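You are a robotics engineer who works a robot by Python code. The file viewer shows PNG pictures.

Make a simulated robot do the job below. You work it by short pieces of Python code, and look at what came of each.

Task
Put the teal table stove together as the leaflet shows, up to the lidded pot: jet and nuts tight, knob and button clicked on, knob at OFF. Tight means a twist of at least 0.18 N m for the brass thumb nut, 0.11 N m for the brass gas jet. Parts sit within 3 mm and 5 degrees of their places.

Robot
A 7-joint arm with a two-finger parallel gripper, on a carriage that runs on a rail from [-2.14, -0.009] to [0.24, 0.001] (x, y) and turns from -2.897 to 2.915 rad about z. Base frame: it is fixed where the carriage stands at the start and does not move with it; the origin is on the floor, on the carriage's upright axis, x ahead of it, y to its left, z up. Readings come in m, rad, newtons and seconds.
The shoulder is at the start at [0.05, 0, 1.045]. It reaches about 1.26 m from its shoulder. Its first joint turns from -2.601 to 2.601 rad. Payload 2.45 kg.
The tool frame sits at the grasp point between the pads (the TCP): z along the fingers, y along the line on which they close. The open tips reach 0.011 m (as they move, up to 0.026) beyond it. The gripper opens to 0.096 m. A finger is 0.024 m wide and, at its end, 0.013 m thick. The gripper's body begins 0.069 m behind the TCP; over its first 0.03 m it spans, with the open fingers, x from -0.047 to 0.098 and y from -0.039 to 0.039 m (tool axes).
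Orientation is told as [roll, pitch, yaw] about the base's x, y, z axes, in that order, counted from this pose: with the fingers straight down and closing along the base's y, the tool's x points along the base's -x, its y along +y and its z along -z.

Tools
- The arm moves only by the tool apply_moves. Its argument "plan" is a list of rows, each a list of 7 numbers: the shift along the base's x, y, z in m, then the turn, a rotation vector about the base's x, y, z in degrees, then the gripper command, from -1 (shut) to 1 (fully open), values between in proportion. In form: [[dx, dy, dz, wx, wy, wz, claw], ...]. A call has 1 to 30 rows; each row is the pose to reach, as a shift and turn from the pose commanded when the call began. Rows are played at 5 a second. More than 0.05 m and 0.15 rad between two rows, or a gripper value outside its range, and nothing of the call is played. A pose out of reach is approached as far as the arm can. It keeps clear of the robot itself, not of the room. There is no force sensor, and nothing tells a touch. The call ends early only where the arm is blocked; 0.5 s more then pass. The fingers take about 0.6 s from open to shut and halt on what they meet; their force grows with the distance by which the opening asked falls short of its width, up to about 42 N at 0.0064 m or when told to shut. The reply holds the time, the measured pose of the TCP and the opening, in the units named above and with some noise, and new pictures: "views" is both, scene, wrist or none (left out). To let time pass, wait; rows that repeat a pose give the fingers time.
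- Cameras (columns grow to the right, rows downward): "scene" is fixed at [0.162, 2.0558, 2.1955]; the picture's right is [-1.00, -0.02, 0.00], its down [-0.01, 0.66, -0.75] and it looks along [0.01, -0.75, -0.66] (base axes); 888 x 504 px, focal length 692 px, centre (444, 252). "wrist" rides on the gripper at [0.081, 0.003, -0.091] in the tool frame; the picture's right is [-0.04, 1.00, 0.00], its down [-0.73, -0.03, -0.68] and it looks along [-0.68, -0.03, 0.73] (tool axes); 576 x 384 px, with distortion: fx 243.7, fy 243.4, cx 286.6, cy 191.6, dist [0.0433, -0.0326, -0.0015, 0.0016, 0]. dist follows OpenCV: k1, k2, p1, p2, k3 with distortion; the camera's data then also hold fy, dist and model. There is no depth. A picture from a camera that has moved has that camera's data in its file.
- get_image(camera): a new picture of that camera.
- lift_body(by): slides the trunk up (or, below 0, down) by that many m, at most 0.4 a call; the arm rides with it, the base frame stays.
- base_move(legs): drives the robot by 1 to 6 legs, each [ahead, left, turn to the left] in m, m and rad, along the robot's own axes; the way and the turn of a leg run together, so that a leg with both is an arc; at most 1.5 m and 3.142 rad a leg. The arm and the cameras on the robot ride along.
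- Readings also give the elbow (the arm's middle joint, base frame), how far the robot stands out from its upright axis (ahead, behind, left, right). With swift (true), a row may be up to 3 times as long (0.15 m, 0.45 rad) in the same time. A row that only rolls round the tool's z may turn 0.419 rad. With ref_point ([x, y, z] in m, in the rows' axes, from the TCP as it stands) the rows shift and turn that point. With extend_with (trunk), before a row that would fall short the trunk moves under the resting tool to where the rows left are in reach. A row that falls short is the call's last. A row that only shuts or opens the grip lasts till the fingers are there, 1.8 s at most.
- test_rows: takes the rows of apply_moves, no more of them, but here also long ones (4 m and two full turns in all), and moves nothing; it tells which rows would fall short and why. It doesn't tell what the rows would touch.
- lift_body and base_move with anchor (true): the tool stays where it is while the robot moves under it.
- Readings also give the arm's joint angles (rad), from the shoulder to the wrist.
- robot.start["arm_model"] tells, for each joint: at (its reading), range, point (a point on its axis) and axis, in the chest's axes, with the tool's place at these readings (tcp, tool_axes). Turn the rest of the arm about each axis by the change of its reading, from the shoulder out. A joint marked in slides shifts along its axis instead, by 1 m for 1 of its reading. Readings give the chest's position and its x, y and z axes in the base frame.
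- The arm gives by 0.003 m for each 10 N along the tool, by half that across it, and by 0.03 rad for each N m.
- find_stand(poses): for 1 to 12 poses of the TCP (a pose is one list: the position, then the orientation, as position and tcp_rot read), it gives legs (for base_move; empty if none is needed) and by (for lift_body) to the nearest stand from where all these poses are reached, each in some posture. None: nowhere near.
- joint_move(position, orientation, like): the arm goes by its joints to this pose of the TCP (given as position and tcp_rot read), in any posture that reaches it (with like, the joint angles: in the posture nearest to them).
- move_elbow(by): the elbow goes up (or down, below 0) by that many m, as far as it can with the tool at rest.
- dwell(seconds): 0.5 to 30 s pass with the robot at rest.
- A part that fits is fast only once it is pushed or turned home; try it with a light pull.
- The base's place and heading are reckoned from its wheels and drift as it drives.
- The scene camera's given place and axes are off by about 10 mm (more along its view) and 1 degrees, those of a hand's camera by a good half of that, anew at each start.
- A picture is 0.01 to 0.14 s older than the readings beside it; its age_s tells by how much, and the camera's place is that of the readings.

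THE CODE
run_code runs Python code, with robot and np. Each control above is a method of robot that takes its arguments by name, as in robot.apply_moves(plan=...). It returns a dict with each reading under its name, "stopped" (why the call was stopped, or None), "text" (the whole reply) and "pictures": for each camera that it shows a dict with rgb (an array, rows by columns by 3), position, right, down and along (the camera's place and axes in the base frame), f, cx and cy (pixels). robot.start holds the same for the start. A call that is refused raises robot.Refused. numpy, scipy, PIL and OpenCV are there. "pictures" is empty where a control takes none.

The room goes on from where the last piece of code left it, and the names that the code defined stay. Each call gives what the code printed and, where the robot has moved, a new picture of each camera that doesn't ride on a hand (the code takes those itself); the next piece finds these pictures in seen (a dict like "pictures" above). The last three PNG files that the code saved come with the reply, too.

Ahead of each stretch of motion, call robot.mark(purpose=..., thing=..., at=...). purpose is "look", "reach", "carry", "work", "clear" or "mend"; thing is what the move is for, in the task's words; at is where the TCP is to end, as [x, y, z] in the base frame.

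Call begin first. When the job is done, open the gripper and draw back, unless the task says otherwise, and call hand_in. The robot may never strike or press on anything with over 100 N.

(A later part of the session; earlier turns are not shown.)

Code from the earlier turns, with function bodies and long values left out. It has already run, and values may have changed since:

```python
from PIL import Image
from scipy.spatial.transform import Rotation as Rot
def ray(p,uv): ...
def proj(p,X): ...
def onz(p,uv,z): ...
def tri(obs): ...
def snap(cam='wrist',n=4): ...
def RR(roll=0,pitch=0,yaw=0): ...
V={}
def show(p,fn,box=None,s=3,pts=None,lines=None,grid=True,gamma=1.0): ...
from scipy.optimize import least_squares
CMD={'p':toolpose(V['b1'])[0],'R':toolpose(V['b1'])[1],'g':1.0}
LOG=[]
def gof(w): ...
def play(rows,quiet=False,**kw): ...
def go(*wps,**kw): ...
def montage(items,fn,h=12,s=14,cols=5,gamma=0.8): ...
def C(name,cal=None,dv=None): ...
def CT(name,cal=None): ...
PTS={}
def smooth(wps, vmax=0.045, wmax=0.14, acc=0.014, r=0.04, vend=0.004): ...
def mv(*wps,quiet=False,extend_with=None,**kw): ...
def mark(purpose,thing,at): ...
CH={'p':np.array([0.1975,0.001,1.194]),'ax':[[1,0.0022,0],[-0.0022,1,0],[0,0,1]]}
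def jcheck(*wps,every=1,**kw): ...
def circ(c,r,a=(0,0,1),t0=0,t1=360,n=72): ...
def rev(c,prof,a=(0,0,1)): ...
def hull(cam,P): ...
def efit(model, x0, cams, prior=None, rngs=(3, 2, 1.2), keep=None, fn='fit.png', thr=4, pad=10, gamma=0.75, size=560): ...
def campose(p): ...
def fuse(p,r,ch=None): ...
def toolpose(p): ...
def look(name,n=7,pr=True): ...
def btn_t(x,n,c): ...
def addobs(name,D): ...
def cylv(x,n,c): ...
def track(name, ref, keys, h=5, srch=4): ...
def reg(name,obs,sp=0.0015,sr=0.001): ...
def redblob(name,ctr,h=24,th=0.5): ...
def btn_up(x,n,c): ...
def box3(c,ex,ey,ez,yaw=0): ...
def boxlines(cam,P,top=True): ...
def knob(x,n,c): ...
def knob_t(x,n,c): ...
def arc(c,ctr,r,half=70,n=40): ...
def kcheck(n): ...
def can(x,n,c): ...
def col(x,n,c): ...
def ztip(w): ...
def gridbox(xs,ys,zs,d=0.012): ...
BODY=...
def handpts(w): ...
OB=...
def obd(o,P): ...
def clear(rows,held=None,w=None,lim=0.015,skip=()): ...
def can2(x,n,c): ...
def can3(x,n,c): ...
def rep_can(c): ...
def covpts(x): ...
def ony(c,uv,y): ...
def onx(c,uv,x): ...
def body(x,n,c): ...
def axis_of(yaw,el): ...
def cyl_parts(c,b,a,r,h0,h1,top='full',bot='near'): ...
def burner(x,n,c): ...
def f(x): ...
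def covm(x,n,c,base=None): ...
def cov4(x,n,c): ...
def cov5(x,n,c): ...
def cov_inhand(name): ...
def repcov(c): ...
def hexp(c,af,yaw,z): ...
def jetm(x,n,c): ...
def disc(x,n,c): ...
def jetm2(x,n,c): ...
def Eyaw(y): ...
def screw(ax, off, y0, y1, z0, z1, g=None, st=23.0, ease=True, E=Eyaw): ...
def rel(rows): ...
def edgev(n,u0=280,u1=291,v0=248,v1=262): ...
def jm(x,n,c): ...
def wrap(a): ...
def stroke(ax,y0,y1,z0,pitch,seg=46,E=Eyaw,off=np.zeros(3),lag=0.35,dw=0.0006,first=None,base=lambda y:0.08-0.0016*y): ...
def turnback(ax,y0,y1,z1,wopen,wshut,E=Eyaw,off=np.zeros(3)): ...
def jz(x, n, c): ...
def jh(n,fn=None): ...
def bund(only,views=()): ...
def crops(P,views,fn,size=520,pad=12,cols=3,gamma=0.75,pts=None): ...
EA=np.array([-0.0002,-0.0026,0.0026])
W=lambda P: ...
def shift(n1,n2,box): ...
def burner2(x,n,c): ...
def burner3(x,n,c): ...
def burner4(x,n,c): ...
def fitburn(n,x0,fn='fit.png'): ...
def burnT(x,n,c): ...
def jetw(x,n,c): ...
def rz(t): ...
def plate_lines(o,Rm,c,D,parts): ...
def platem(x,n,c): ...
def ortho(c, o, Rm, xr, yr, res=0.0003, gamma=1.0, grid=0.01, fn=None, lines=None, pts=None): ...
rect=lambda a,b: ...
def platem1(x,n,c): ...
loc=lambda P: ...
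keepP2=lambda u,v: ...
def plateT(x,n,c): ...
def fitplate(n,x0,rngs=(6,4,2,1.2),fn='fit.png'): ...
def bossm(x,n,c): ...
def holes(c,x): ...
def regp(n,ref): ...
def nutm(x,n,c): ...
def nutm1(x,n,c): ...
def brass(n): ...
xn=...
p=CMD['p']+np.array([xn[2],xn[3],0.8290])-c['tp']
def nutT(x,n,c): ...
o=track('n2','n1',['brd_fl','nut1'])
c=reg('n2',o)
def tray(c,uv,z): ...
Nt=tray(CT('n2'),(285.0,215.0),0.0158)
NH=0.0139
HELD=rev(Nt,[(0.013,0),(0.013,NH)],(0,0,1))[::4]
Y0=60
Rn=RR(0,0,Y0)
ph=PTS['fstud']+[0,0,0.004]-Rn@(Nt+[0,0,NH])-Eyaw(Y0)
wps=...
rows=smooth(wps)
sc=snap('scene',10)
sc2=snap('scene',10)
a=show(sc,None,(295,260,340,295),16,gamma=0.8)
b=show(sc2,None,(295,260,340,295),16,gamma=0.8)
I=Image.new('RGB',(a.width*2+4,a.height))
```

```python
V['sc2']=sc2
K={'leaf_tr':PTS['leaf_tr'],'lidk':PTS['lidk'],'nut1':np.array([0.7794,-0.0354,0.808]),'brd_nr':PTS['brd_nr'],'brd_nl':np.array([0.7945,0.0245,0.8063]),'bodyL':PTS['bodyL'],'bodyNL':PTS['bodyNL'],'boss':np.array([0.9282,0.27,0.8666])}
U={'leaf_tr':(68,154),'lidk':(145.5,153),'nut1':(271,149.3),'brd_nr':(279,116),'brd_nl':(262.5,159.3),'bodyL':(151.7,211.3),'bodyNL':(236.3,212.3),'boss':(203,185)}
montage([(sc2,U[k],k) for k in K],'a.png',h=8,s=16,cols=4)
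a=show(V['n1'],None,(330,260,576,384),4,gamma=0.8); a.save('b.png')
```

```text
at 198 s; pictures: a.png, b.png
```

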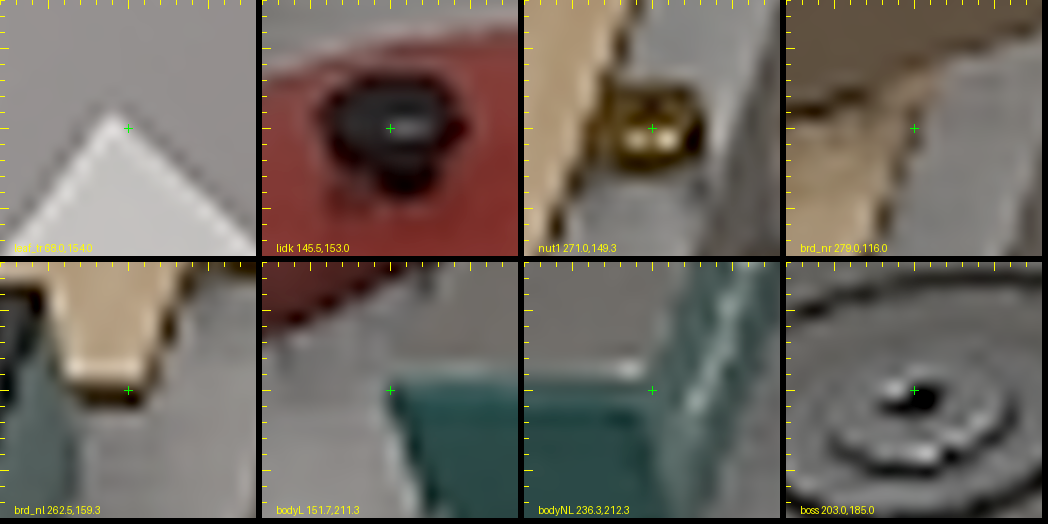

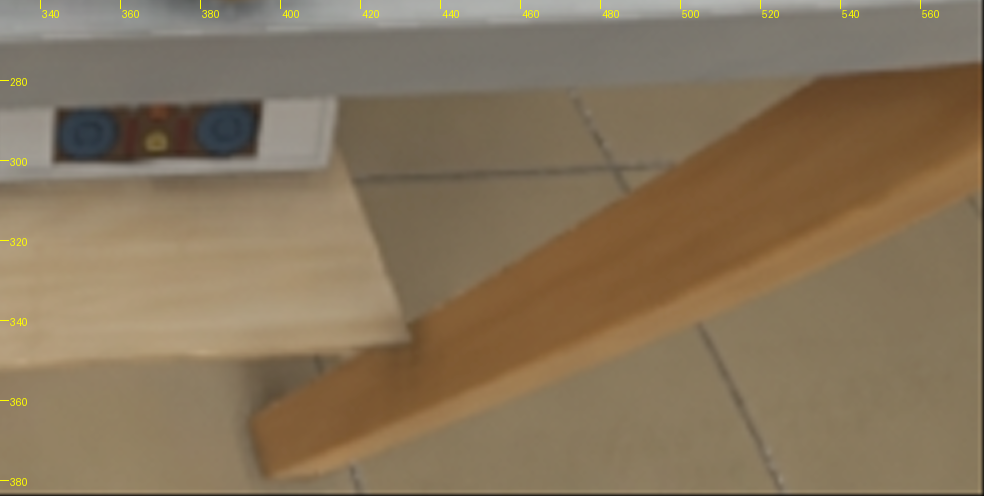

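```python
U={'leaf_tr':(67.0,152.8),'lidk':(145.6,152.0),'nut1':(270.7,149.2),'brd_nl':(263.7,158.6),'bodyL':(151.5,211.0),'bodyNL':(236.2,212.4),'boss':(203.0,185.4)}
def scam(x,base=None):
    b=sc2 if base is None else base; p=dict(b); Rr=Rot.from_rotvec(x[:3]).as_matrix()
    for k in ('right','down','along'): p[k]=Rr@np.array(b[k])
    p['position']=np.array(b['position'])+x[3:6]; return p
s=least_squares(lambda x:np.r_[np.concatenate([(proj(scam(x),K[k])[0]-U[k])/0.4 for k in U]),x[:3]/0.02,x[3:]/0.012],np.zeros(6),x_scale=0.01)
XS=s.x; SC=scam(XS); print(np.degrees(XS[:3]),XS[3:],{k:(proj(SC,K[k])[0]-U[k]).round(1).tolist() for k in U})
NF=onz(SC,(317.0,277.0),0.007); print('nut',NF)
print('leg foot',onz(SC,(298.3,264),0),onz(SC,(307,264),0),onz(C('n1'),(393,364.5),0),onz(C('n1'),(397,379.5),0))
print('shelf corner',tri([(SC,(291.8,213.3)),(C('n1'),(433,345.5))]))
print('table edge',onz(SC,(216.5,326.5),0.7993),onz(SC,(292,107),0.7993),onz(C('n1'),(300,268),0.7993), onx(C('n1'),(300,287.5),0.766))
print('rail stops',[onz(SC,uv,0.06) for uv in ((375,283),(371,316))],'turntable',onz(SC,(379,275),0.22))
```

```text
[ 0.137   0.7654 -0.5161] [ 0.0008  0.0063 -0.0099] {'leaf_tr': [0.1, -0.1], 'lidk': [-0.2, -0.2], 'nut1': [0.4, -0.2], 'brd_nl': [-0.2, 0.1], 'bodyL': [0.3, 0.3], 'bodyNL': [-0.5, 0.0], 'boss': [0.1, 0.0]}
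nut [ 0.7269 -0.2123  0.007 ]
leg foot [ 0.828 -0.305  0.   ] [ 0.7877 -0.3059  0.    ] [ 0.824 -0.311  0.   ] [ 0.7863 -0.3109  0.    ]
shelf corner (array([ 0.8159, -0.3016,  0.3032]), [np.float64(0.001547888497282993), np.float64(0.0015478884972828088)])
table edge [0.7621 0.8119 0.7993] [ 0.759  -0.3481  0.7993] [0.765  0.0178 0.7993] [0.766  0.0165 0.7683]
rail stops [array([ 0.4535, -0.1242,  0.06  ]), array([0.4541, 0.074 , 0.06  ])] turntable [ 0.4191 -0.0072  0.22  ]
at 198 s; pictures: none, as the robot has not moved
```

```python
print(CH); print(BODY.min(0),BODY.max(0))
OBT=dict(OB)
def arm_clear(rows,dz=0):
    # wrist and forearm against table top, shelf and leg
    bx={'top':((0.758,-0.36,0.765),(1.33,2.0,0.80)),'shelf':((0.812,-0.31,0.28),(1.33,0.8,0.305)),'leg':((0.785,-0.35,0),(0.83,-0.304,0.8)),'stove':((0.7985,0.06,0.8),(1.06,0.39,0.886))}
    best={}
    for i,(p,R,g) in enumerate(rows):
        P=[handpts((g+1)/2*0.096)@R.T+p]; rad=[np.zeros(len(P[0]))]
        w=p-R[:,2]*0.2166; sh=CH['p']+[0.05,0,dz]
        P+=[np.linspace(p-R[:,2]*0.11,w,6),np.linspace(w,sh,20)]; rad+=[np.full(6,0.062),np.full(20,0.065)]
        P=np.vstack(P); rad=np.concatenate(rad)
        for k,(lo,hi) in bx.items():
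            d=(np.linalg.norm(np.maximum(0,np.maximum(np.array(lo)-P,P-np.array(hi))),axis=1)-rad).min()
            if d<best.get(k,(9,))[0]: best[k]=(round(float(d),3),i)
    print(best)
wps=[dict(p=[0.755,0.12,0.93],R=RR(0,0,35),r=0.06),dict(p=[0.700,-0.14,0.875],R=RR(0,0,-5),g=gof(0.04),r=0.06),dict(p=[0.648,-0.18,0.72],R=RR(0,0,-22),r=0.06),dict(p=[0.675,-0.188,0.485],g=gof(0.05))]
rows=smooth(wps); clear(rows,lim=0.03,skip=('table',)); arm_clear(rows); Q=jcheck(*wps); print(robot.test_rows(plan=rel(rows))['text'])
```

```text
{'p': array([0.1975, 0.001 , 1.194 ]), 'ax': [[1, 0.0022, 0], [-0.0022, 1, 0], [0, 0, 1]]}
[-0.047 -0.05  -0.265] [ 0.105  0.05  -0.069]
clearance mm (row of 22): {'fstud': (9.0, 0), 'wallF': (26.0, 0), 'plate': (22.7, 0), 'sockFR': (28.6, 1)}
{'top': (0.025, 19), 'shelf': (0.192, 21), 'leg': (0.095, 21), 'stove': (0.0, 0)}
22 rows; min [-0.42  0.76  0.01  0.01  0.   -1.47 -0.57] max [ 0.42  1.47  0.11  0.11  0.   -0.76 -0.03] end [ 0.42  0.76  0.11  0.11  0.   -0.76 -0.03] OK max step [0.09 0.08 0.02 0.02 0.   0.08 0.06]
every row is in reach
at 198 s; pictures: scene
```

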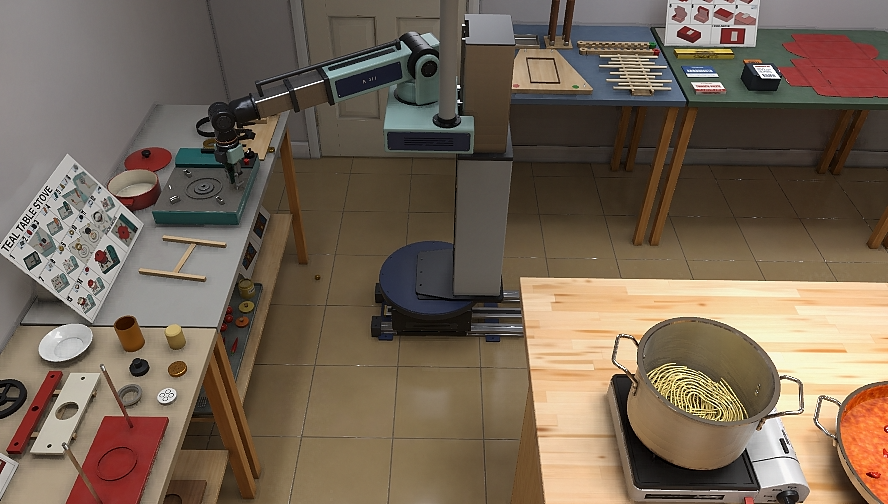

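```python
wps=[dict(p=[0.812,0.262,0.925],r=0.015),dict(p=[0.755,0.12,0.935],R=RR(0,0,35),r=0.06),dict(p=[0.700,-0.14,0.875],R=RR(0,0,-5),g=gof(0.04),r=0.06),dict(p=[0.645,-0.18,0.72],R=RR(0,0,-22),r=0.06),dict(p=[0.666,-0.186,0.490],g=gof(0.05))]
rows=smooth(wps); arm_clear(rows)
mark('mend','brass thumb nut',[NF[0],NF[1],0.03])
r=play(rows)
if not r['stopped']:
    z0=r['chest position'][2]; print(r['chest position'],r['trunk travel left (down, up)'])
    r=robot.lift_body(by=-0.39); print(r['text'])
```

```text
{'top': (0.032, 18), 'shelf': (0.202, 21), 'leg': (0.103, 21), 'stove': (0.007, 0)}
t 202.6 cmd [ 0.666 -0.186  0.49 ] [  0.   0. -22.] read [0.6656, -0.1895, 0.4939] [  0.23  -0.11 -21.89] w 0.0488 q [0.433, 0.757, 0.103, 0.103, 0.005, -0.756, -0.051]
[0.2, 0.0015, 1.1952] [-0.7, 0.01]
time_s: 207.7
position: [0.6654, -0.1893, 0.1042]
tcp_rot: [0.004, -0.002, -0.382]
grip_width: 0.0488
joint angles: [0.431, 0.756, 0.105, 0.105, 0.005, -0.754, -0.051]
elbow: [0.6043, -0.1602, 0.3967]
trunk travel left (down, up): [-0.31, 0.4]
robot x, y, heading: [0.2004, 0.0014, -0.002]
stands out: [0.516, 2.549, 0.316, 0.241]
chest position: [0.1972, 0.0009, 0.8075]
chest axes: [[1.0, 0.0022, 0.0], [-0.0022, 1.0, 0.0], [0.0, 0.0, 1.0]]
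at 208 s; pictures: scene
```

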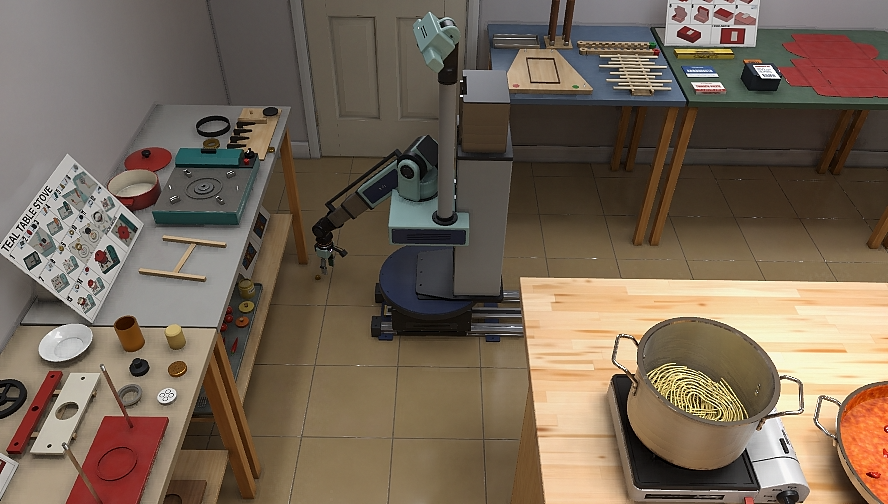

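```python
CMD['p']=CMD['p']+[0,0,-0.39]; CH['p']=CH['p']+[0,0,-0.39]; LOG.append((dict(CMD),r))
look('f1'); show(V['f1'],'a.png',None,2)
uv=proj(C('f1'),NF)[0]; show(V['f1'],'b.png',(uv[0]-35,uv[1]-35,uv[0]+35,uv[1]+35),12,gamma=0.7);
```

```text
f1 pose [ 0.6659 -0.188   0.1024] [  0.19  -0.1  -21.91] err mm [-0.1 -2.   2.4] deg [ 0.14 -0.16  0.09] spread [1.8 0.5 3. ]
at 208 s; pictures: a.png, b.png
```

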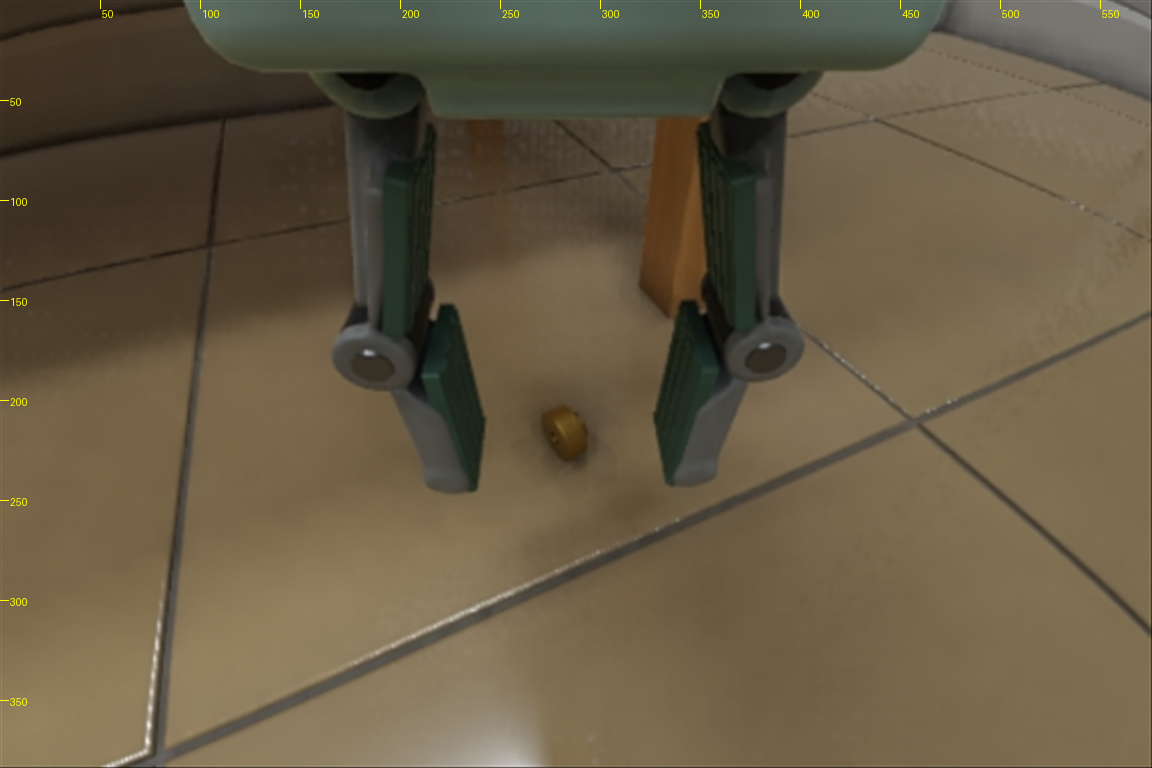

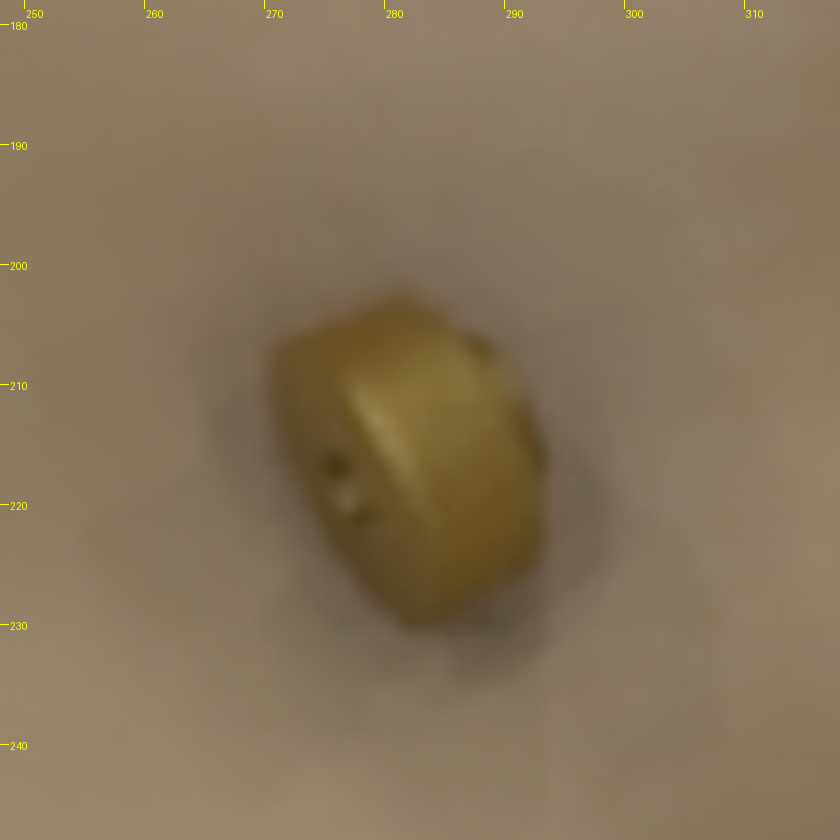

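```python
def nutF(x,n,c):
    a=axis_of(x[3],x[4]); b=np.array(x[:3])   # b = wheel centre
    L=[hull(c,rev(b,[(0.0127,-0.0052),(0.0127,0.0046),(0.012,0.0052),(x[5],-0.0087)],a))]
    if (c['position']-b)@a>0.02: L.append(proj(c,circ(b+a*0.0052,0.0033,a)))
    return L
c=C('f1'); b0=onz(c,(282,216.3),0.012); print(b0)
xf=efit(lambda x,n,c:nutF(x,n,c)[:1],[*b0,np.radians(93),0,0.008],{'f1':brass('f1')},prior=[.01,.01,.00001,.4,.00001,.003],size=600,thr=2)
print(np.degrees(xf[3]))
show(V['f1'],'b.png',(262,196,302,236),20,lines=nutF(xf,'f1',c),gamma=0.7)
print('floor check leg',onz(c,(320,143),0),onz(c,(333.5,158),0))
```

```text
[ 0.7203 -0.2082  0.012 ]
fit [ 0.7211 -0.2082  0.012   1.6861 -0.      0.0062] sd [0.0006 0.0004 0.     0.0609 0.     0.0019] rms px 0.53 n 54
96.60850673763656
floor check leg [ 0.8218 -0.3063  0.    ] [ 0.7871 -0.306   0.    ]
at 208 s; pictures: fit.png, b.png
```

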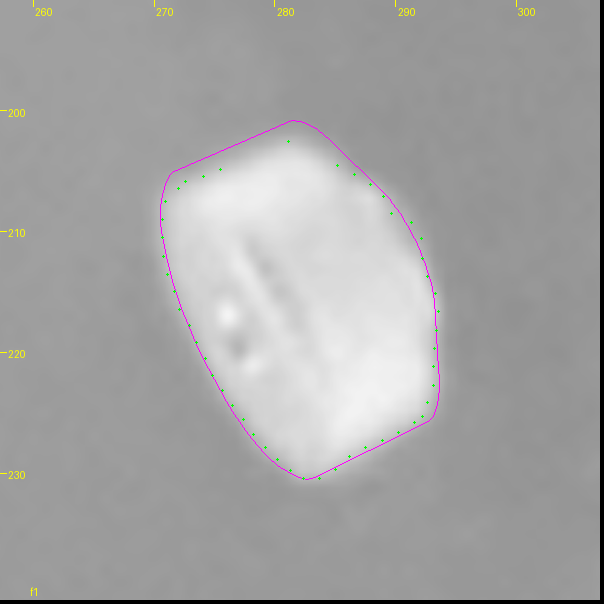

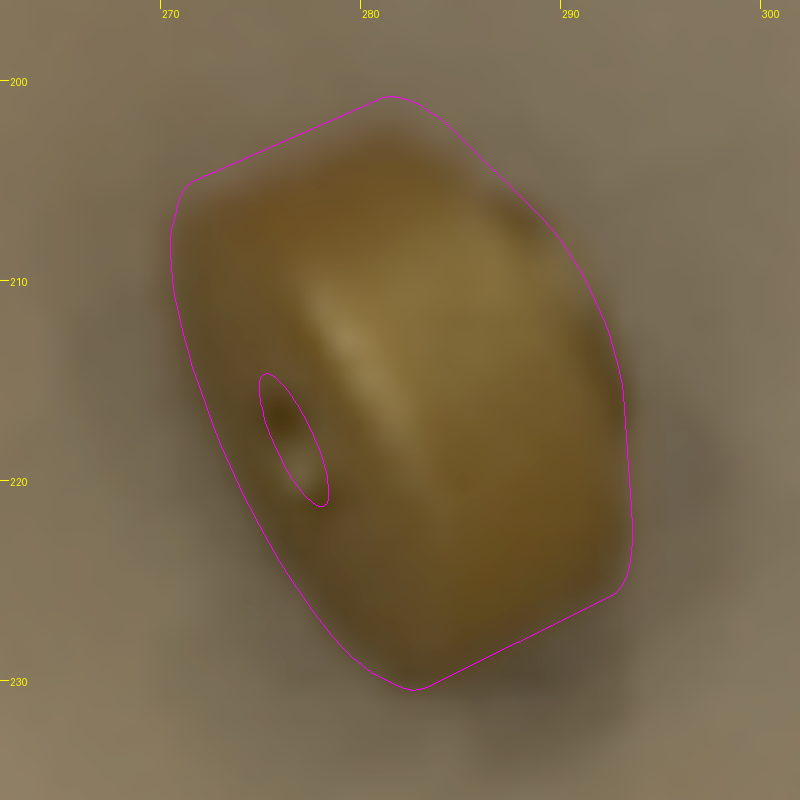

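```python
NFc=np.array([0.7205,-0.2082,0.012]); Rf=RR(0,48,95); pgf=NFc-Rf@[-0.001,0,0.0222]-EA; print(pgf)
wps=[dict(p=pgf-Rf[:,2]*0.06+[0,0,0.012],R=RR(0,42,88),g=gof(0.046),r=0.03),dict(p=pgf-Rf[:,2]*0.028,R=Rf)]
ch0=CH['p'].copy()
for dz in (0,-0.05,-0.1,-0.15):
    CH['p']=ch0+[0,0,dz]; print(dz); Q=jcheck(*wps,dict(p=pgf))
CH['p']=ch0
rows=smooth(wps+[dict(p=pgf)]); arm_clear(rows)
print('lowest',[ (handpts(0.035)@R.T+p+EA)[:,2].min().round(4) for p,R,g in rows[-4:]], (BODY@Rf.T+pgf+EA)[:,2].min())
print(robot.test_rows(plan=rel(rows))['text'])
```

```text
[ 0.7193 -0.1898  0.025 ]
0
19 rows; min [ 0.01  0.63  0.11  0.11 -1.18 -1.   -0.86] max [ 0.41  0.77  0.16  0.16 -0.03 -0.77 -0.06] end [ 0.07  0.63  0.16  0.16 -1.18 -0.92 -0.82] LIMIT max step [0.03 0.04 0.01 0.01 0.13 0.03 0.07]
-0.05
19 rows; min [ 0.01  0.67  0.09  0.09 -1.16 -1.04 -0.9 ] max [ 0.41  0.82  0.14  0.14 -0.03 -0.83 -0.06] end [ 0.07  0.67  0.14  0.14 -1.16 -0.93 -0.86] OK max step [0.03 0.04 0.01 0.01 0.13 0.03 0.07]
-0.1
19 rows; min [ 0.01  0.71  0.07  0.07 -1.13 -1.08 -0.95] max [ 0.41  0.88  0.12  0.12 -0.03 -0.89 -0.06] end [ 0.07  0.71  0.12  0.12 -1.13 -0.95 -0.91] OK max step [0.03 0.04 0.01 0.01 0.13 0.04 0.07]
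-0.15
19 rows; min [ 0.01  0.76  0.06  0.06 -1.1  -1.13 -1.  ] max [ 0.41  0.95  0.1   0.1  -0.03 -0.95 -0.06] end [ 0.07  0.76  0.1   0.1  -1.1  -0.97 -0.97] OK max step [0.03 0.04 0.01 0.01 0.12 0.05 0.07]
{'top': (0.279, 6), 'shelf': (0.0, 9), 'leg': (0.096, 18), 'stove': (0.347, 9)}
lowest [np.float64(0.0358), np.float64(0.0161), np.float64(0.0044), np.float64(0.0018)] 0.03884004932796774
would fall short: row 17, 18, 19 (row 17: joint 2 at its end (1 is at the shoulder); short by 0.018 m and 0.052 rad; the last pose is in reach with the trunk moved by -0.05 m; with extend_with the robot looks for a place from which the rows are in reach)
at 208 s; pictures: scene
```

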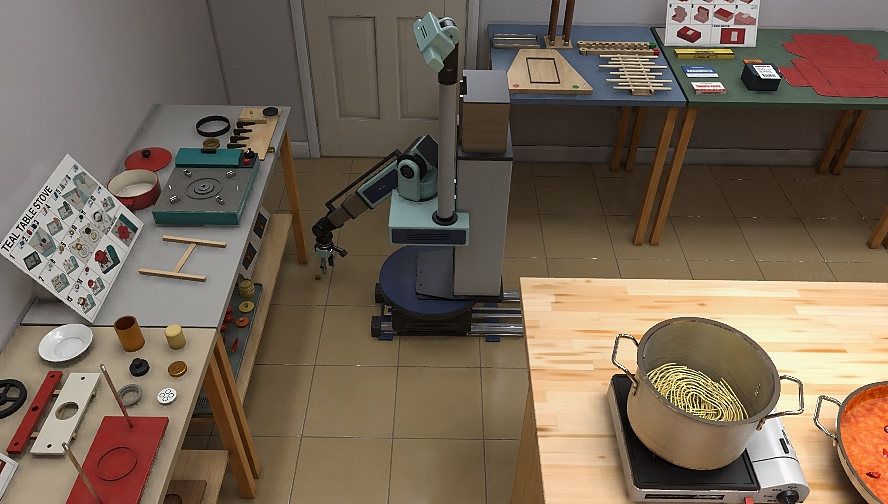

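```python
def Rtilt(t,az,yaw): return Rot.from_rotvec(np.radians(t)*np.array([-np.sin(np.radians(az)),np.cos(np.radians(az)),0])).as_matrix()@RR(0,0,yaw)
print(np.abs(Rtilt(48,95,95)-Rf).max())
p1=pgf-Rf[:,2]*0.028
wps=[dict(p=CMD['p']+(p1-CMD['p'])*s+np.array([0,0.02,0.012])*np.sin(np.pi*s),R=Rtilt(48*s,95,-22+117*s),g=gof(0.048),r=0.03) for s in (0.25,0.5,0.75,1)]
CH['p']=ch0+[0,0,-0.1]
rows=smooth(wps); arm_clear(rows); jcheck(*wps)
r=robot.lift_body(by=-0.1,anchor=True); LOG.append((dict(CMD),r)); print(r['position'],r['chest position'],r['stopped'])
t=robot.test_rows(plan=rel(rows))['text']; print(t)
if 'would fall short' not in t:
    play(rows); print(LOG[-1][1]['chest position'])
    look('f2'); show(V['f2'],'a.png',None,2)
```

```text
2.220446049250313e-16
{'top': (0.325, 1), 'shelf': (0.054, 11), 'leg': (0.106, 0), 'stove': (0.396, 6)}
19 rows; min [ 0.02  0.72  0.07  0.07 -1.09 -0.98 -0.91] max [ 0.41  0.87  0.11  0.11 -0.03 -0.79 -0.06] end [ 0.02  0.72  0.11  0.11 -1.09 -0.98 -0.91] OK max step [0.03 0.01 0.01 0.01 0.07 0.03 0.07]
[0.6652, -0.1892, 0.104] [0.1976, 0.0011, 0.7067] None
every row is in reach
t 214.1 cmd [ 0.7175 -0.1691  0.0437] [ 0. 48. 95.] read [0.7175, -0.1722, 0.0477] [-0.06 48.07 94.88] w 0.0488 q [0.031, 0.726, 0.113, 0.113, -1.096, -0.981, -0.915]
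[0.1976, 0.0011, 0.7067]
f2 pose [ 0.717  -0.1711  0.0469] [-0.07 48.03 94.82] err mm [-0.5 -2.   3.2] deg [-0.03 -0.05 -0.13] spread [0.5 0.2 0.6]
at 214 s; pictures: scene, a.png
```

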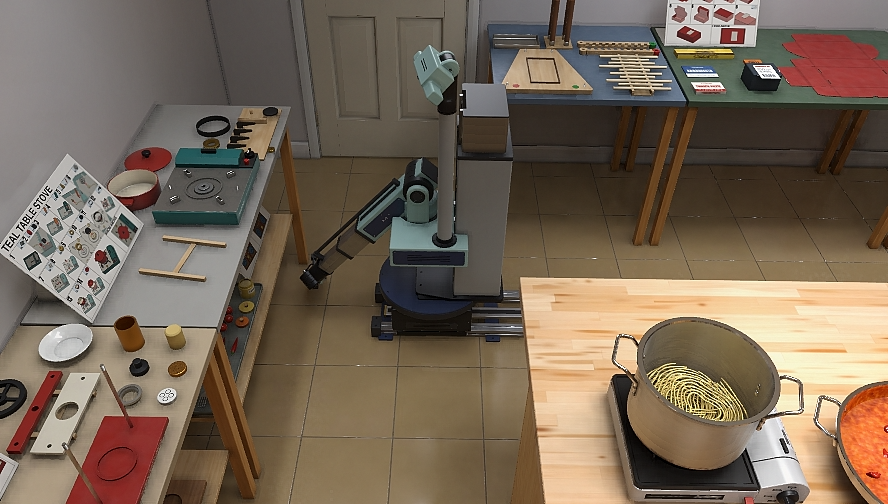

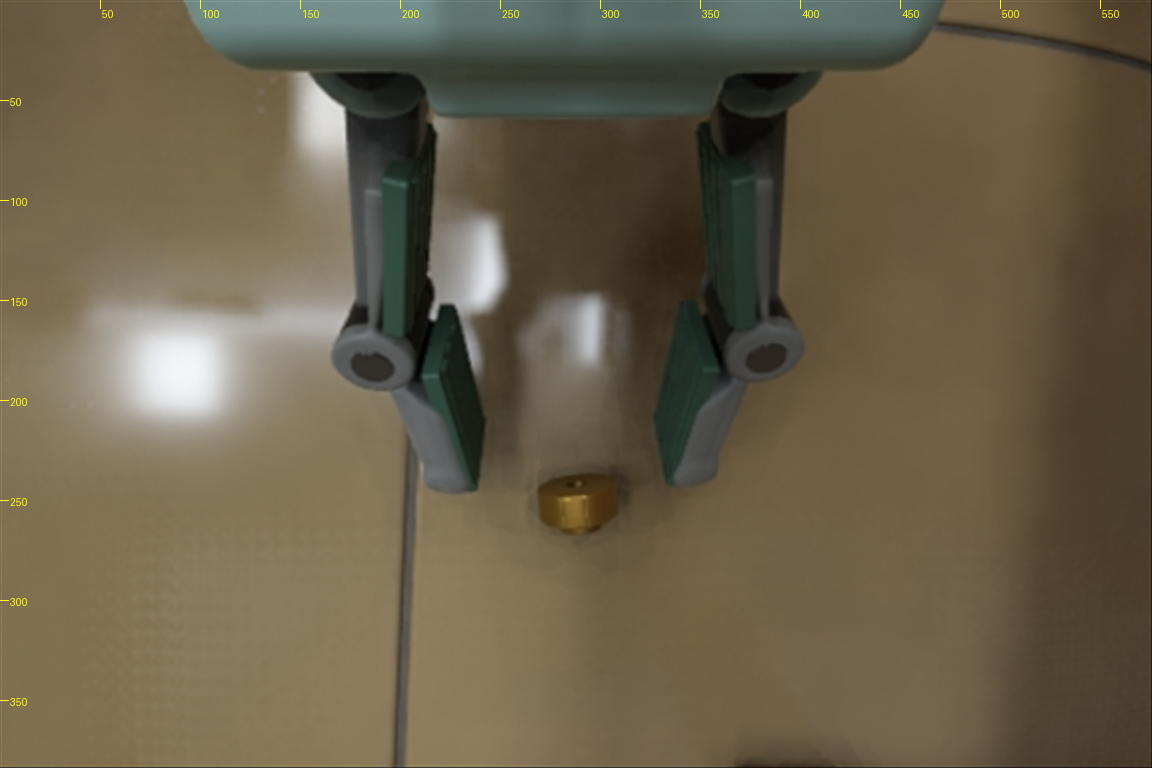

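```python
def nutG(x,n,c):
    a=axis_of(x[3],x[4]); b=np.array(x[:3]); r=x[5]; h=x[6]
    L=[hull(c,rev(b,[(r,-h),(r,h-0.0005),(r-0.0005,h)],a))]
    if n=='f2': L+=[cyl_parts(c,b,a,x[7],-h-x[8],-h,None,'near')[-1],cyl_parts(c,b,a,r,-h,h,'near',None)[-1]]
    return L
xf=efit(nutG,[0.7222,-0.2085,0.012,np.radians(96),0,0.0125,0.0055,0.007,0.003],{'f1':brass('f1'),'f2':C('f2')},prior=[.01,.01,.003,.4,.02,.002,.002,.003,.002],size=700,thr=2,keep={'f1':lambda u,v:not(u>285 and v<219)},rngs=(4,2,1.2))
print(np.degrees(xf[3:5])); c=C('f2'); print(c['tR'].T@(xf[:3]-c['tp']))
```

```text
fit [ 0.7227 -0.2091  0.0098  1.7341 -0.0013  0.0128  0.0049  0.007   0.0045] sd [0.0002 0.0003 0.001  0.0195 0.0125 0.0002 0.0002 0.0008 0.0006] rms px 0.38 n 159
[99.3543 -0.0764]
[-0.002  -0.0024  0.0533]
at 214 s; pictures: fit.png
```

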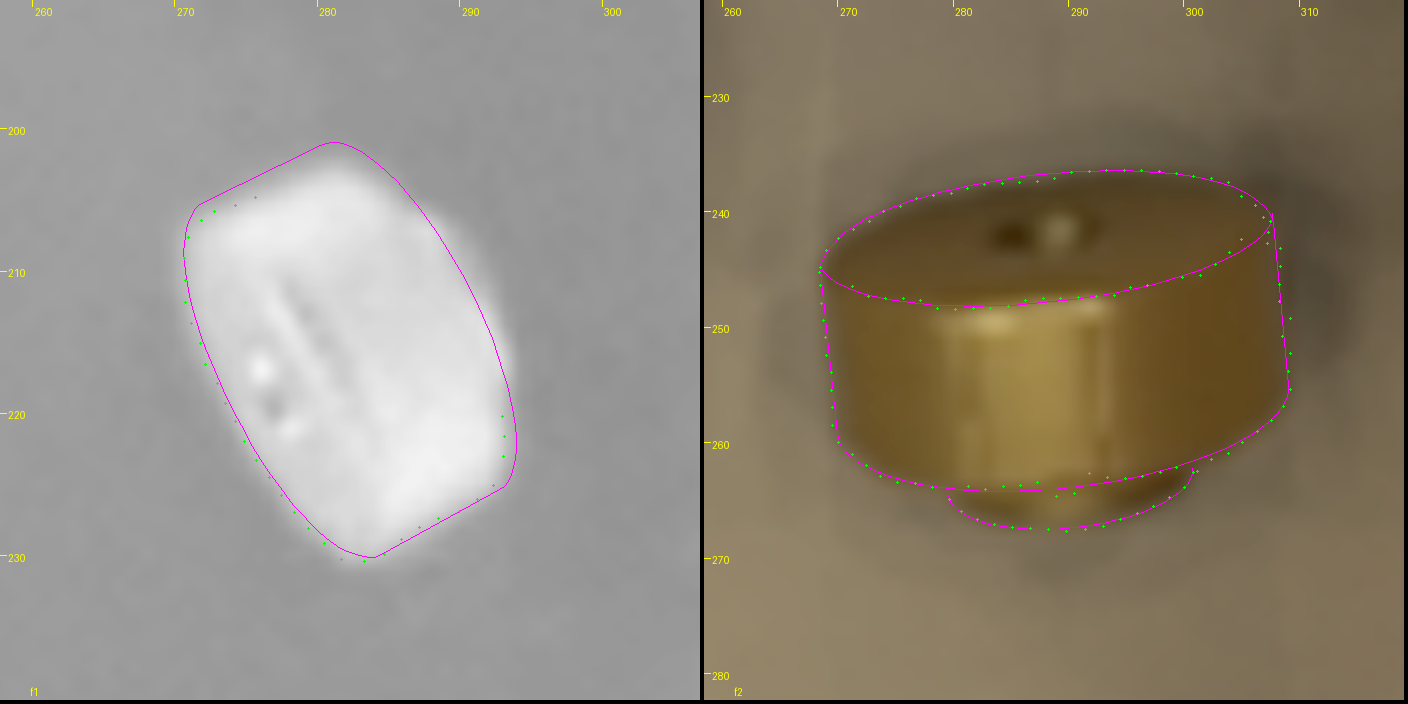

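```python
NFc=np.array([xf[0],xf[1],0.0110]); Rf=RR(0,48,99.4); pgf=NFc-Rf@[-0.0015,0,0.0213]-(c['tp']-CMD['p']); print(pgf)
mv(dict(p=pgf-Rf[:,2]*0.012,R=Rf,g=gof(0.038),r=0.005),dict(p=pgf,g=gof(0.035)),acc=0.006,vend=0.002)
look('f3')
def nutH(x,n,c):
    a=np.array([np.sin(x[3])*np.cos(x[4]),np.sin(x[4]),-np.cos(x[3])*np.cos(x[4])]); b=np.array(x[:3]); r=0.0128; h=0.005
    return [hull(c,rev(b,[(r,-h),(r,h-0.0005),(r-0.0005,h)],a)),cyl_parts(c,b,a,0.007,-h-0.004,-h,None,'near')[-1],cyl_parts(c,b,a,r,-h,h,'near',None)[-1]]
xh=efit(nutH,[-0.0015,0,0.0213,np.radians(-42),0],{'f3':CT('f3')},prior=[.005,.005,.005,.2,.2],size=700,thr=2,rngs=(4,2,1.2)); print(xh[:3]*1e3,np.degrees(xh[3:]))
show(V['f3'],'a.png',(220,170,350,280),7,gamma=0.7);
```

```text
[ 0.7208 -0.1924  0.0232]
t 215.7 cmd [ 0.7208 -0.1924  0.0232] [-0.  48.  99.4] read [0.7204, -0.1952, 0.0271] [ 0.11 48.01 99.47] w 0.0351 q [0.087, 0.696, 0.119, 0.119, -1.19, -0.888, -0.93]
f3 pose [ 0.7197 -0.1947  0.0252] [ 0.04 48.1  99.44] err mm [-1.1 -2.3  2. ] deg [-0.1   0.01  0.01] spread [2.1 1.9 2.1]
fit [-0.0021  0.0001  0.022  -0.7243  0.0091] sd [0.0008 0.0002 0.0011 0.0113 0.0143] rms px 0.37 n 138
[-2.1192  0.1221 22.0154] [-41.501    0.5235]
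at 216 s; pictures: scene, fit.png, a.png
```

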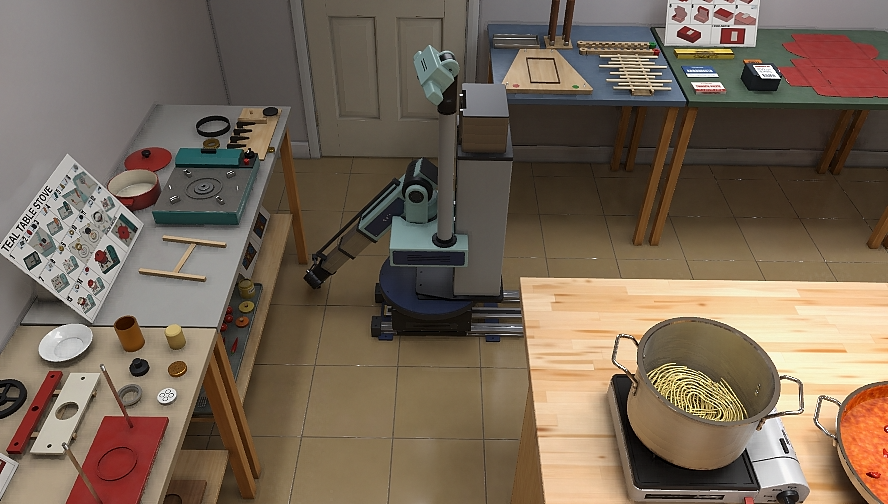

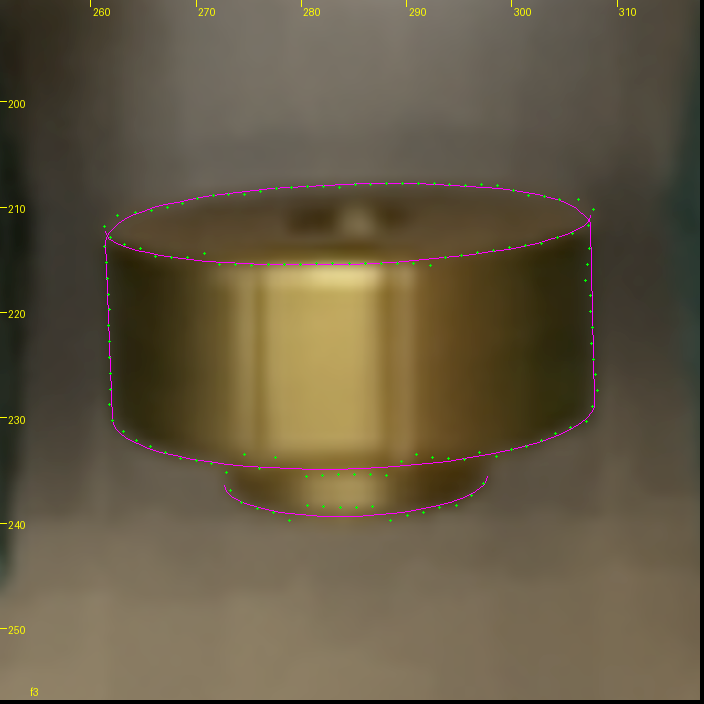

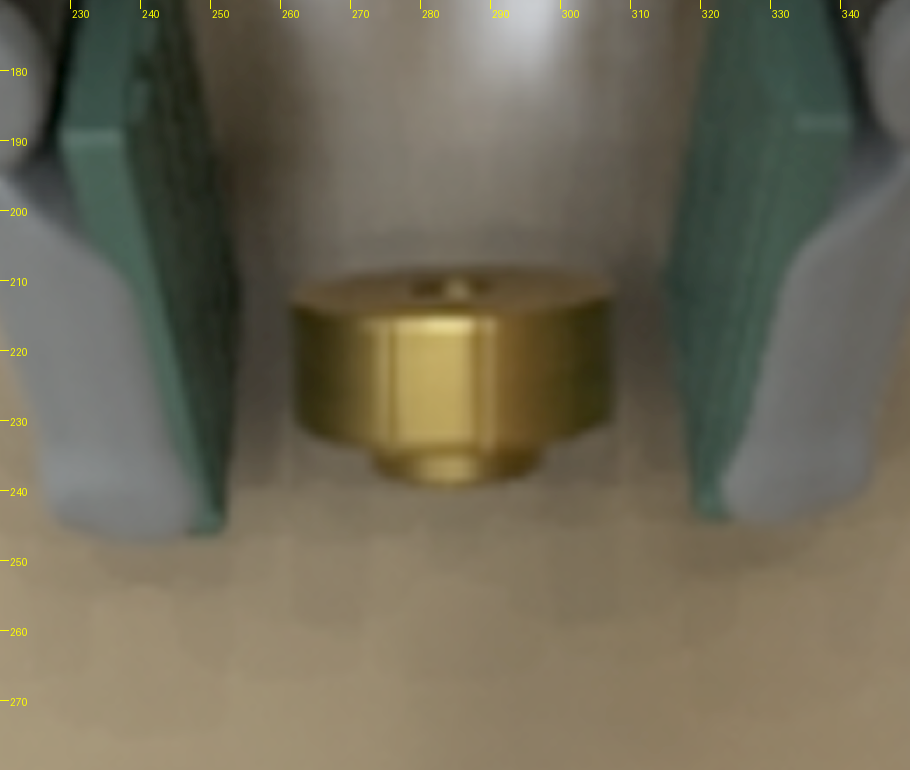

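```python
go(dict(g=gof(0.016)))
mv(dict(p=CMD['p']+[-0.008,0.004,0.035]),acc=0.006,vend=0.004)
look('f4')
xh=efit(nutH,xh,{'f4':CT('f4')},prior=[.005,.005,.005,.2,.2],size=700,thr=2,rngs=(4,2,1.2),keep={'f4':lambda u,v:264<u<305}); print(xh[:3]*1e3,np.degrees(xh[3:]))
```

```text
t 216.5 cmd [ 0.7208 -0.1924  0.0232] [-0.  48.  99.4] read [0.7203, -0.1952, 0.0272] [ 0.   48.01 99.47] w 0.0241 q [0.087, 0.696, 0.119, 0.119, -1.19, -0.888, -0.93]
t 217.7 cmd [ 0.7128 -0.1884  0.0582] [-0.  48.  99.4] read [0.7127, -0.1906, 0.0615] [ 0.   48.01 99.47] w 0.0241 q [0.08, 0.723, 0.103, 0.103, -1.168, -0.902, -0.958]
f4 pose [ 0.7127 -0.1902  0.0609] [ 0.02 48.01 99.47] err mm [-0.1 -1.8  2.7] deg [-0.01  0.01  0.06] spread [2.9 1.3 0.5]
fit [-0.0028 -0.0002  0.0228 -0.7286  0.0099] sd [0.0012 0.0005 0.0016 0.0124 0.0186] rms px 0.39 n 102
[-2.7797 -0.2015 22.821 ] [-41.7435   0.5695]
at 218 s; pictures: scene, fit.png
```

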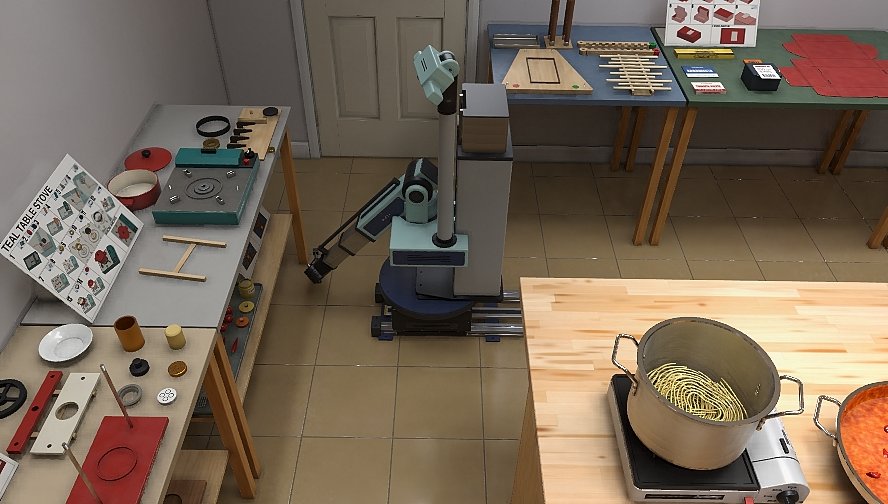

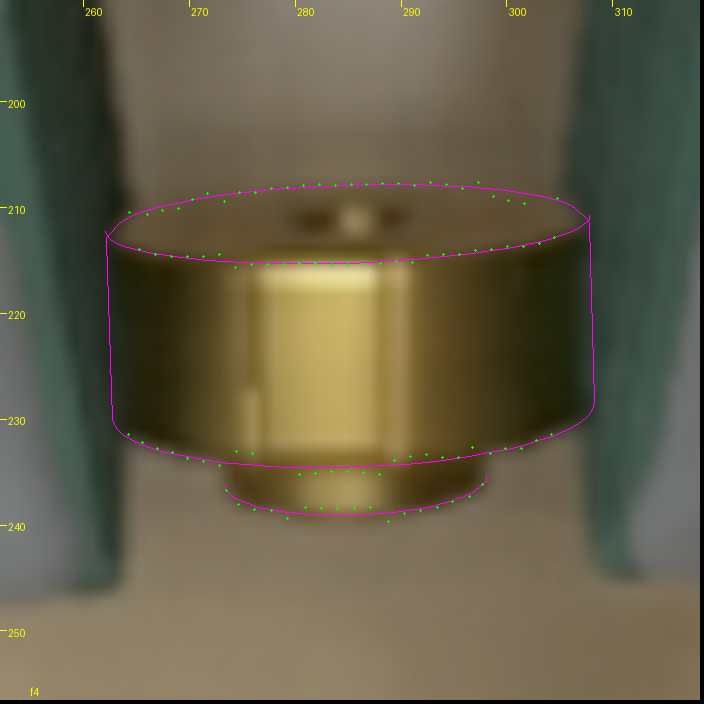

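```python
p0=CMD['p'].copy(); p1=np.array([0.655,-0.175,0.17])
wps=[dict(p=p0+(p1-p0)*s,R=Rtilt(48*(1-s),99.4,99.4-99.4*s),r=0.03) for s in (0.25,0.5,0.75,1)]
rows=smooth(wps,vend=0.01); arm_clear(rows); jcheck(*wps)
t=robot.test_rows(plan=rel(rows))['text']; print(t)
if 'would fall short' not in t:
    mark('mend','brass thumb nut',[0.808,0.27,0.90])
    r=play(rows)
    if r['grip_width']>0.022:
        r=robot.lift_body(by=0.4); CMD['p']=CMD['p']+[0,0,0.4]; CH['p']=CH['p']+[0,0,0.4]; LOG.append((dict(CMD),r)); print(r['text'])
        look('f5'); show(V['f5'],'a.png',None,2)
```

```text
{'top': (0.297, 15), 'shelf': (0.07, 4), 'leg': (0.104, 0), 'stove': (0.385, 13)}
17 rows; min [ 0.08  0.73  0.04  0.04 -1.13 -0.95 -0.93] max [ 0.41  0.95  0.1   0.1   0.   -0.76 -0.41] end [ 0.41  0.95  0.04  0.04  0.   -0.95 -0.41] OK max step [0.03 0.02 0.01 0.01 0.09 0.04 0.05]
every row is in reach
t 221.2 cmd [ 0.655 -0.175  0.17 ] [-0.  0.  0.] read [0.6543, -0.1776, 0.1745] [-0.29 -0.06  0.06] w 0.0241 q [0.417, 0.951, 0.042, 0.042, 0.0, -0.948, -0.415]
time_s: 226.4
position: [0.6539, -0.1777, 0.5732]
tcp_rot: [-0.005, -0.001, 0.001]
grip_width: 0.0241
joint angles: [0.417, 0.953, 0.042, 0.042, -0.002, -0.951, -0.415]
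elbow: [0.5776, -0.1428, 0.8439]
trunk travel left (down, up): [-0.61, 0.1]
robot x, y, heading: [0.2004, 0.0014, -0.002]
stands out: [0.504, 2.549, 0.316, 0.229]
chest position: [0.1981, 0.0018, 1.1046]
chest axes: [[1.0, 0.0022, 0.0], [-0.0022, 1.0, 0.0], [0.0, 0.0, 1.0]]
f5 pose [ 0.6537 -0.1767  0.5727] [-0.17 -0.06  0.05] err mm [-1.3 -1.7  2.7] deg [-0.17 -0.06  0.05] spread [0.8 0.3 0.8]
at 226 s; pictures: scene, a.png
```

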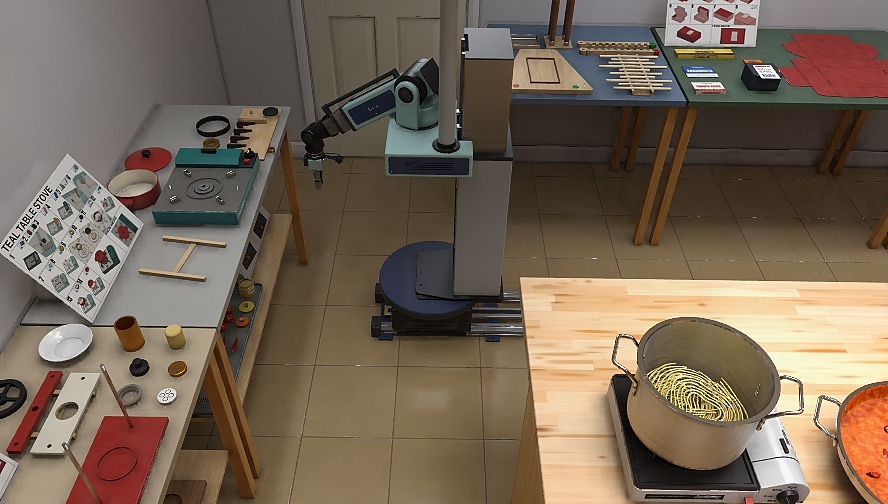

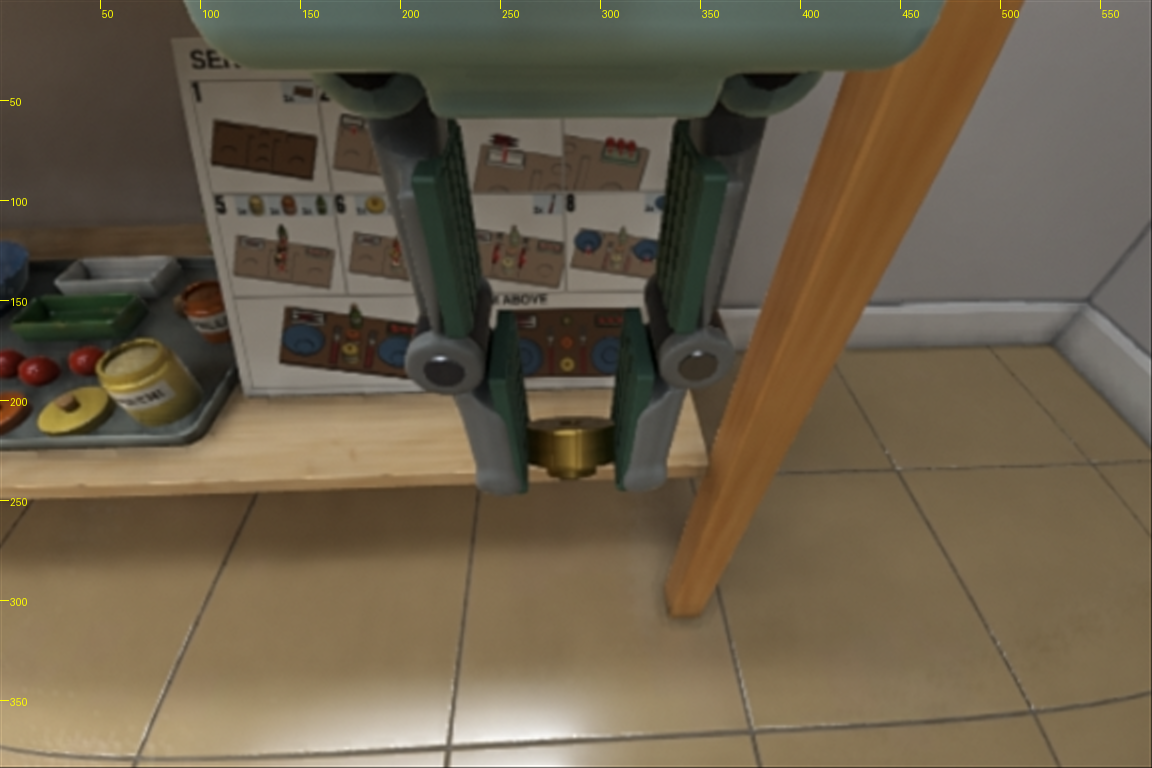

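```python
def gon(b,a,u,R_,h,ph,n=12):
    v=np.cross(a,u); t=ph+2*np.pi*np.arange(n)/n
    return b+a*h+R_*(np.cos(t)[:,None]*u+np.sin(t)[:,None]*v)
def n12(x,n,c):
    a=np.array([0,0,1.]); u=np.array([1.,0,0]); b=np.array([x[0],x[1],0.8132])
    return [hull(c,np.vstack([gon(b,a,u,x[2],0,x[3]),gon(b,a,u,x[2],-x[4],x[3])]))]
best=[]
for ph in (0,10,20):
    x=efit(n12,[0.778,0.0264,0.0128,np.radians(ph),0.0102],{'n1':C('n1')},prior=[.003,.003,.002,.5,.002],thr=2,fn='fit.png' if ph==20 else None,rngs=(2,1.5,1.2)); print(np.degrees(x[3]))
for ph in (0,15):
    x=efit(n12,[0.7794,-0.0354,0.0128,np.radians(ph),0.0102],{'n1':C('n1')},prior=[.003,.003,.002,.5,.002],thr=2,fn=None,rngs=(2,1.5,1.2)); print(np.degrees(x[3]))
def f12(x,n,c):
    a=np.array([np.sin(x[3])*np.cos(x[4]),np.sin(x[4]),-np.cos(x[3])*np.cos(x[4])]); u=np.cross([0,1,0],a); u/=np.linalg.norm(u); b=np.array(x[:3])
    return [hull(c,np.vstack([gon(b,a,u,RN,0.005,x[5]),gon(b,a,u,RN,-0.005,x[5])]))]
for RN in (0.013,):
  for ph in (-10,10):
    x=efit(f12,[-0.002,0,0.022,np.radians(-41.7),0,np.radians(ph)],{'f3':CT('f3')},prior=[.005,.005,.005,.02,.1,.5],thr=2,fn='a.png',keep={'f3':lambda u,v:v<232.5},rngs=(2,1.5,1.2)); print(x[:3]*1e3,np.degrees(x[3:]))
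```

```text
fit [0.7777 0.0266 0.0128 0.1157 0.01  ] sd [0.0003 0.0002 0.0002 0.0601 0.001 ] rms px 0.24 n 94
6.627667637765306
fit [0.7777 0.0266 0.0128 0.1187 0.01  ] sd [0.0003 0.0002 0.0002 0.0601 0.001 ] rms px 0.24 n 94
6.802768719794601
fit [0.7777 0.0266 0.0128 0.6332 0.0101] sd [0.0003 0.0002 0.0002 0.0603 0.001 ] rms px 0.26 n 94
36.27788568610648
fit [ 0.7791 -0.0351  0.0129 -0.1127  0.0097] sd [0.0003 0.0002 0.0002 0.0597 0.0008] rms px 0.27 n 101
-6.454569118806047
fit [ 0.7791 -0.0351  0.0129  0.4077  0.0097] sd [0.0003 0.0002 0.0002 0.0599 0.0008] rms px 0.28 n 101
23.357227065584244
fit [-0.0021 -0.      0.0221 -0.7296  0.0087 -0.3643] sd [0.0012 0.0003 0.0016 0.0176 0.0224 0.144 ] rms px 0.22 n 68
[-2.1281 -0.0168 22.0738] [-41.8054   0.5008 -20.8725]
fit [-0.0021 -0.      0.022  -0.7298  0.0089  0.1537] sd [0.0012 0.0002 0.0016 0.0181 0.0225 0.097 ] rms px 0.21 n 68
[-2.1028 -0.0261 22.0389] [-41.8146   0.5118   8.8035]
at 226 s; pictures: fit.png, a.png
```

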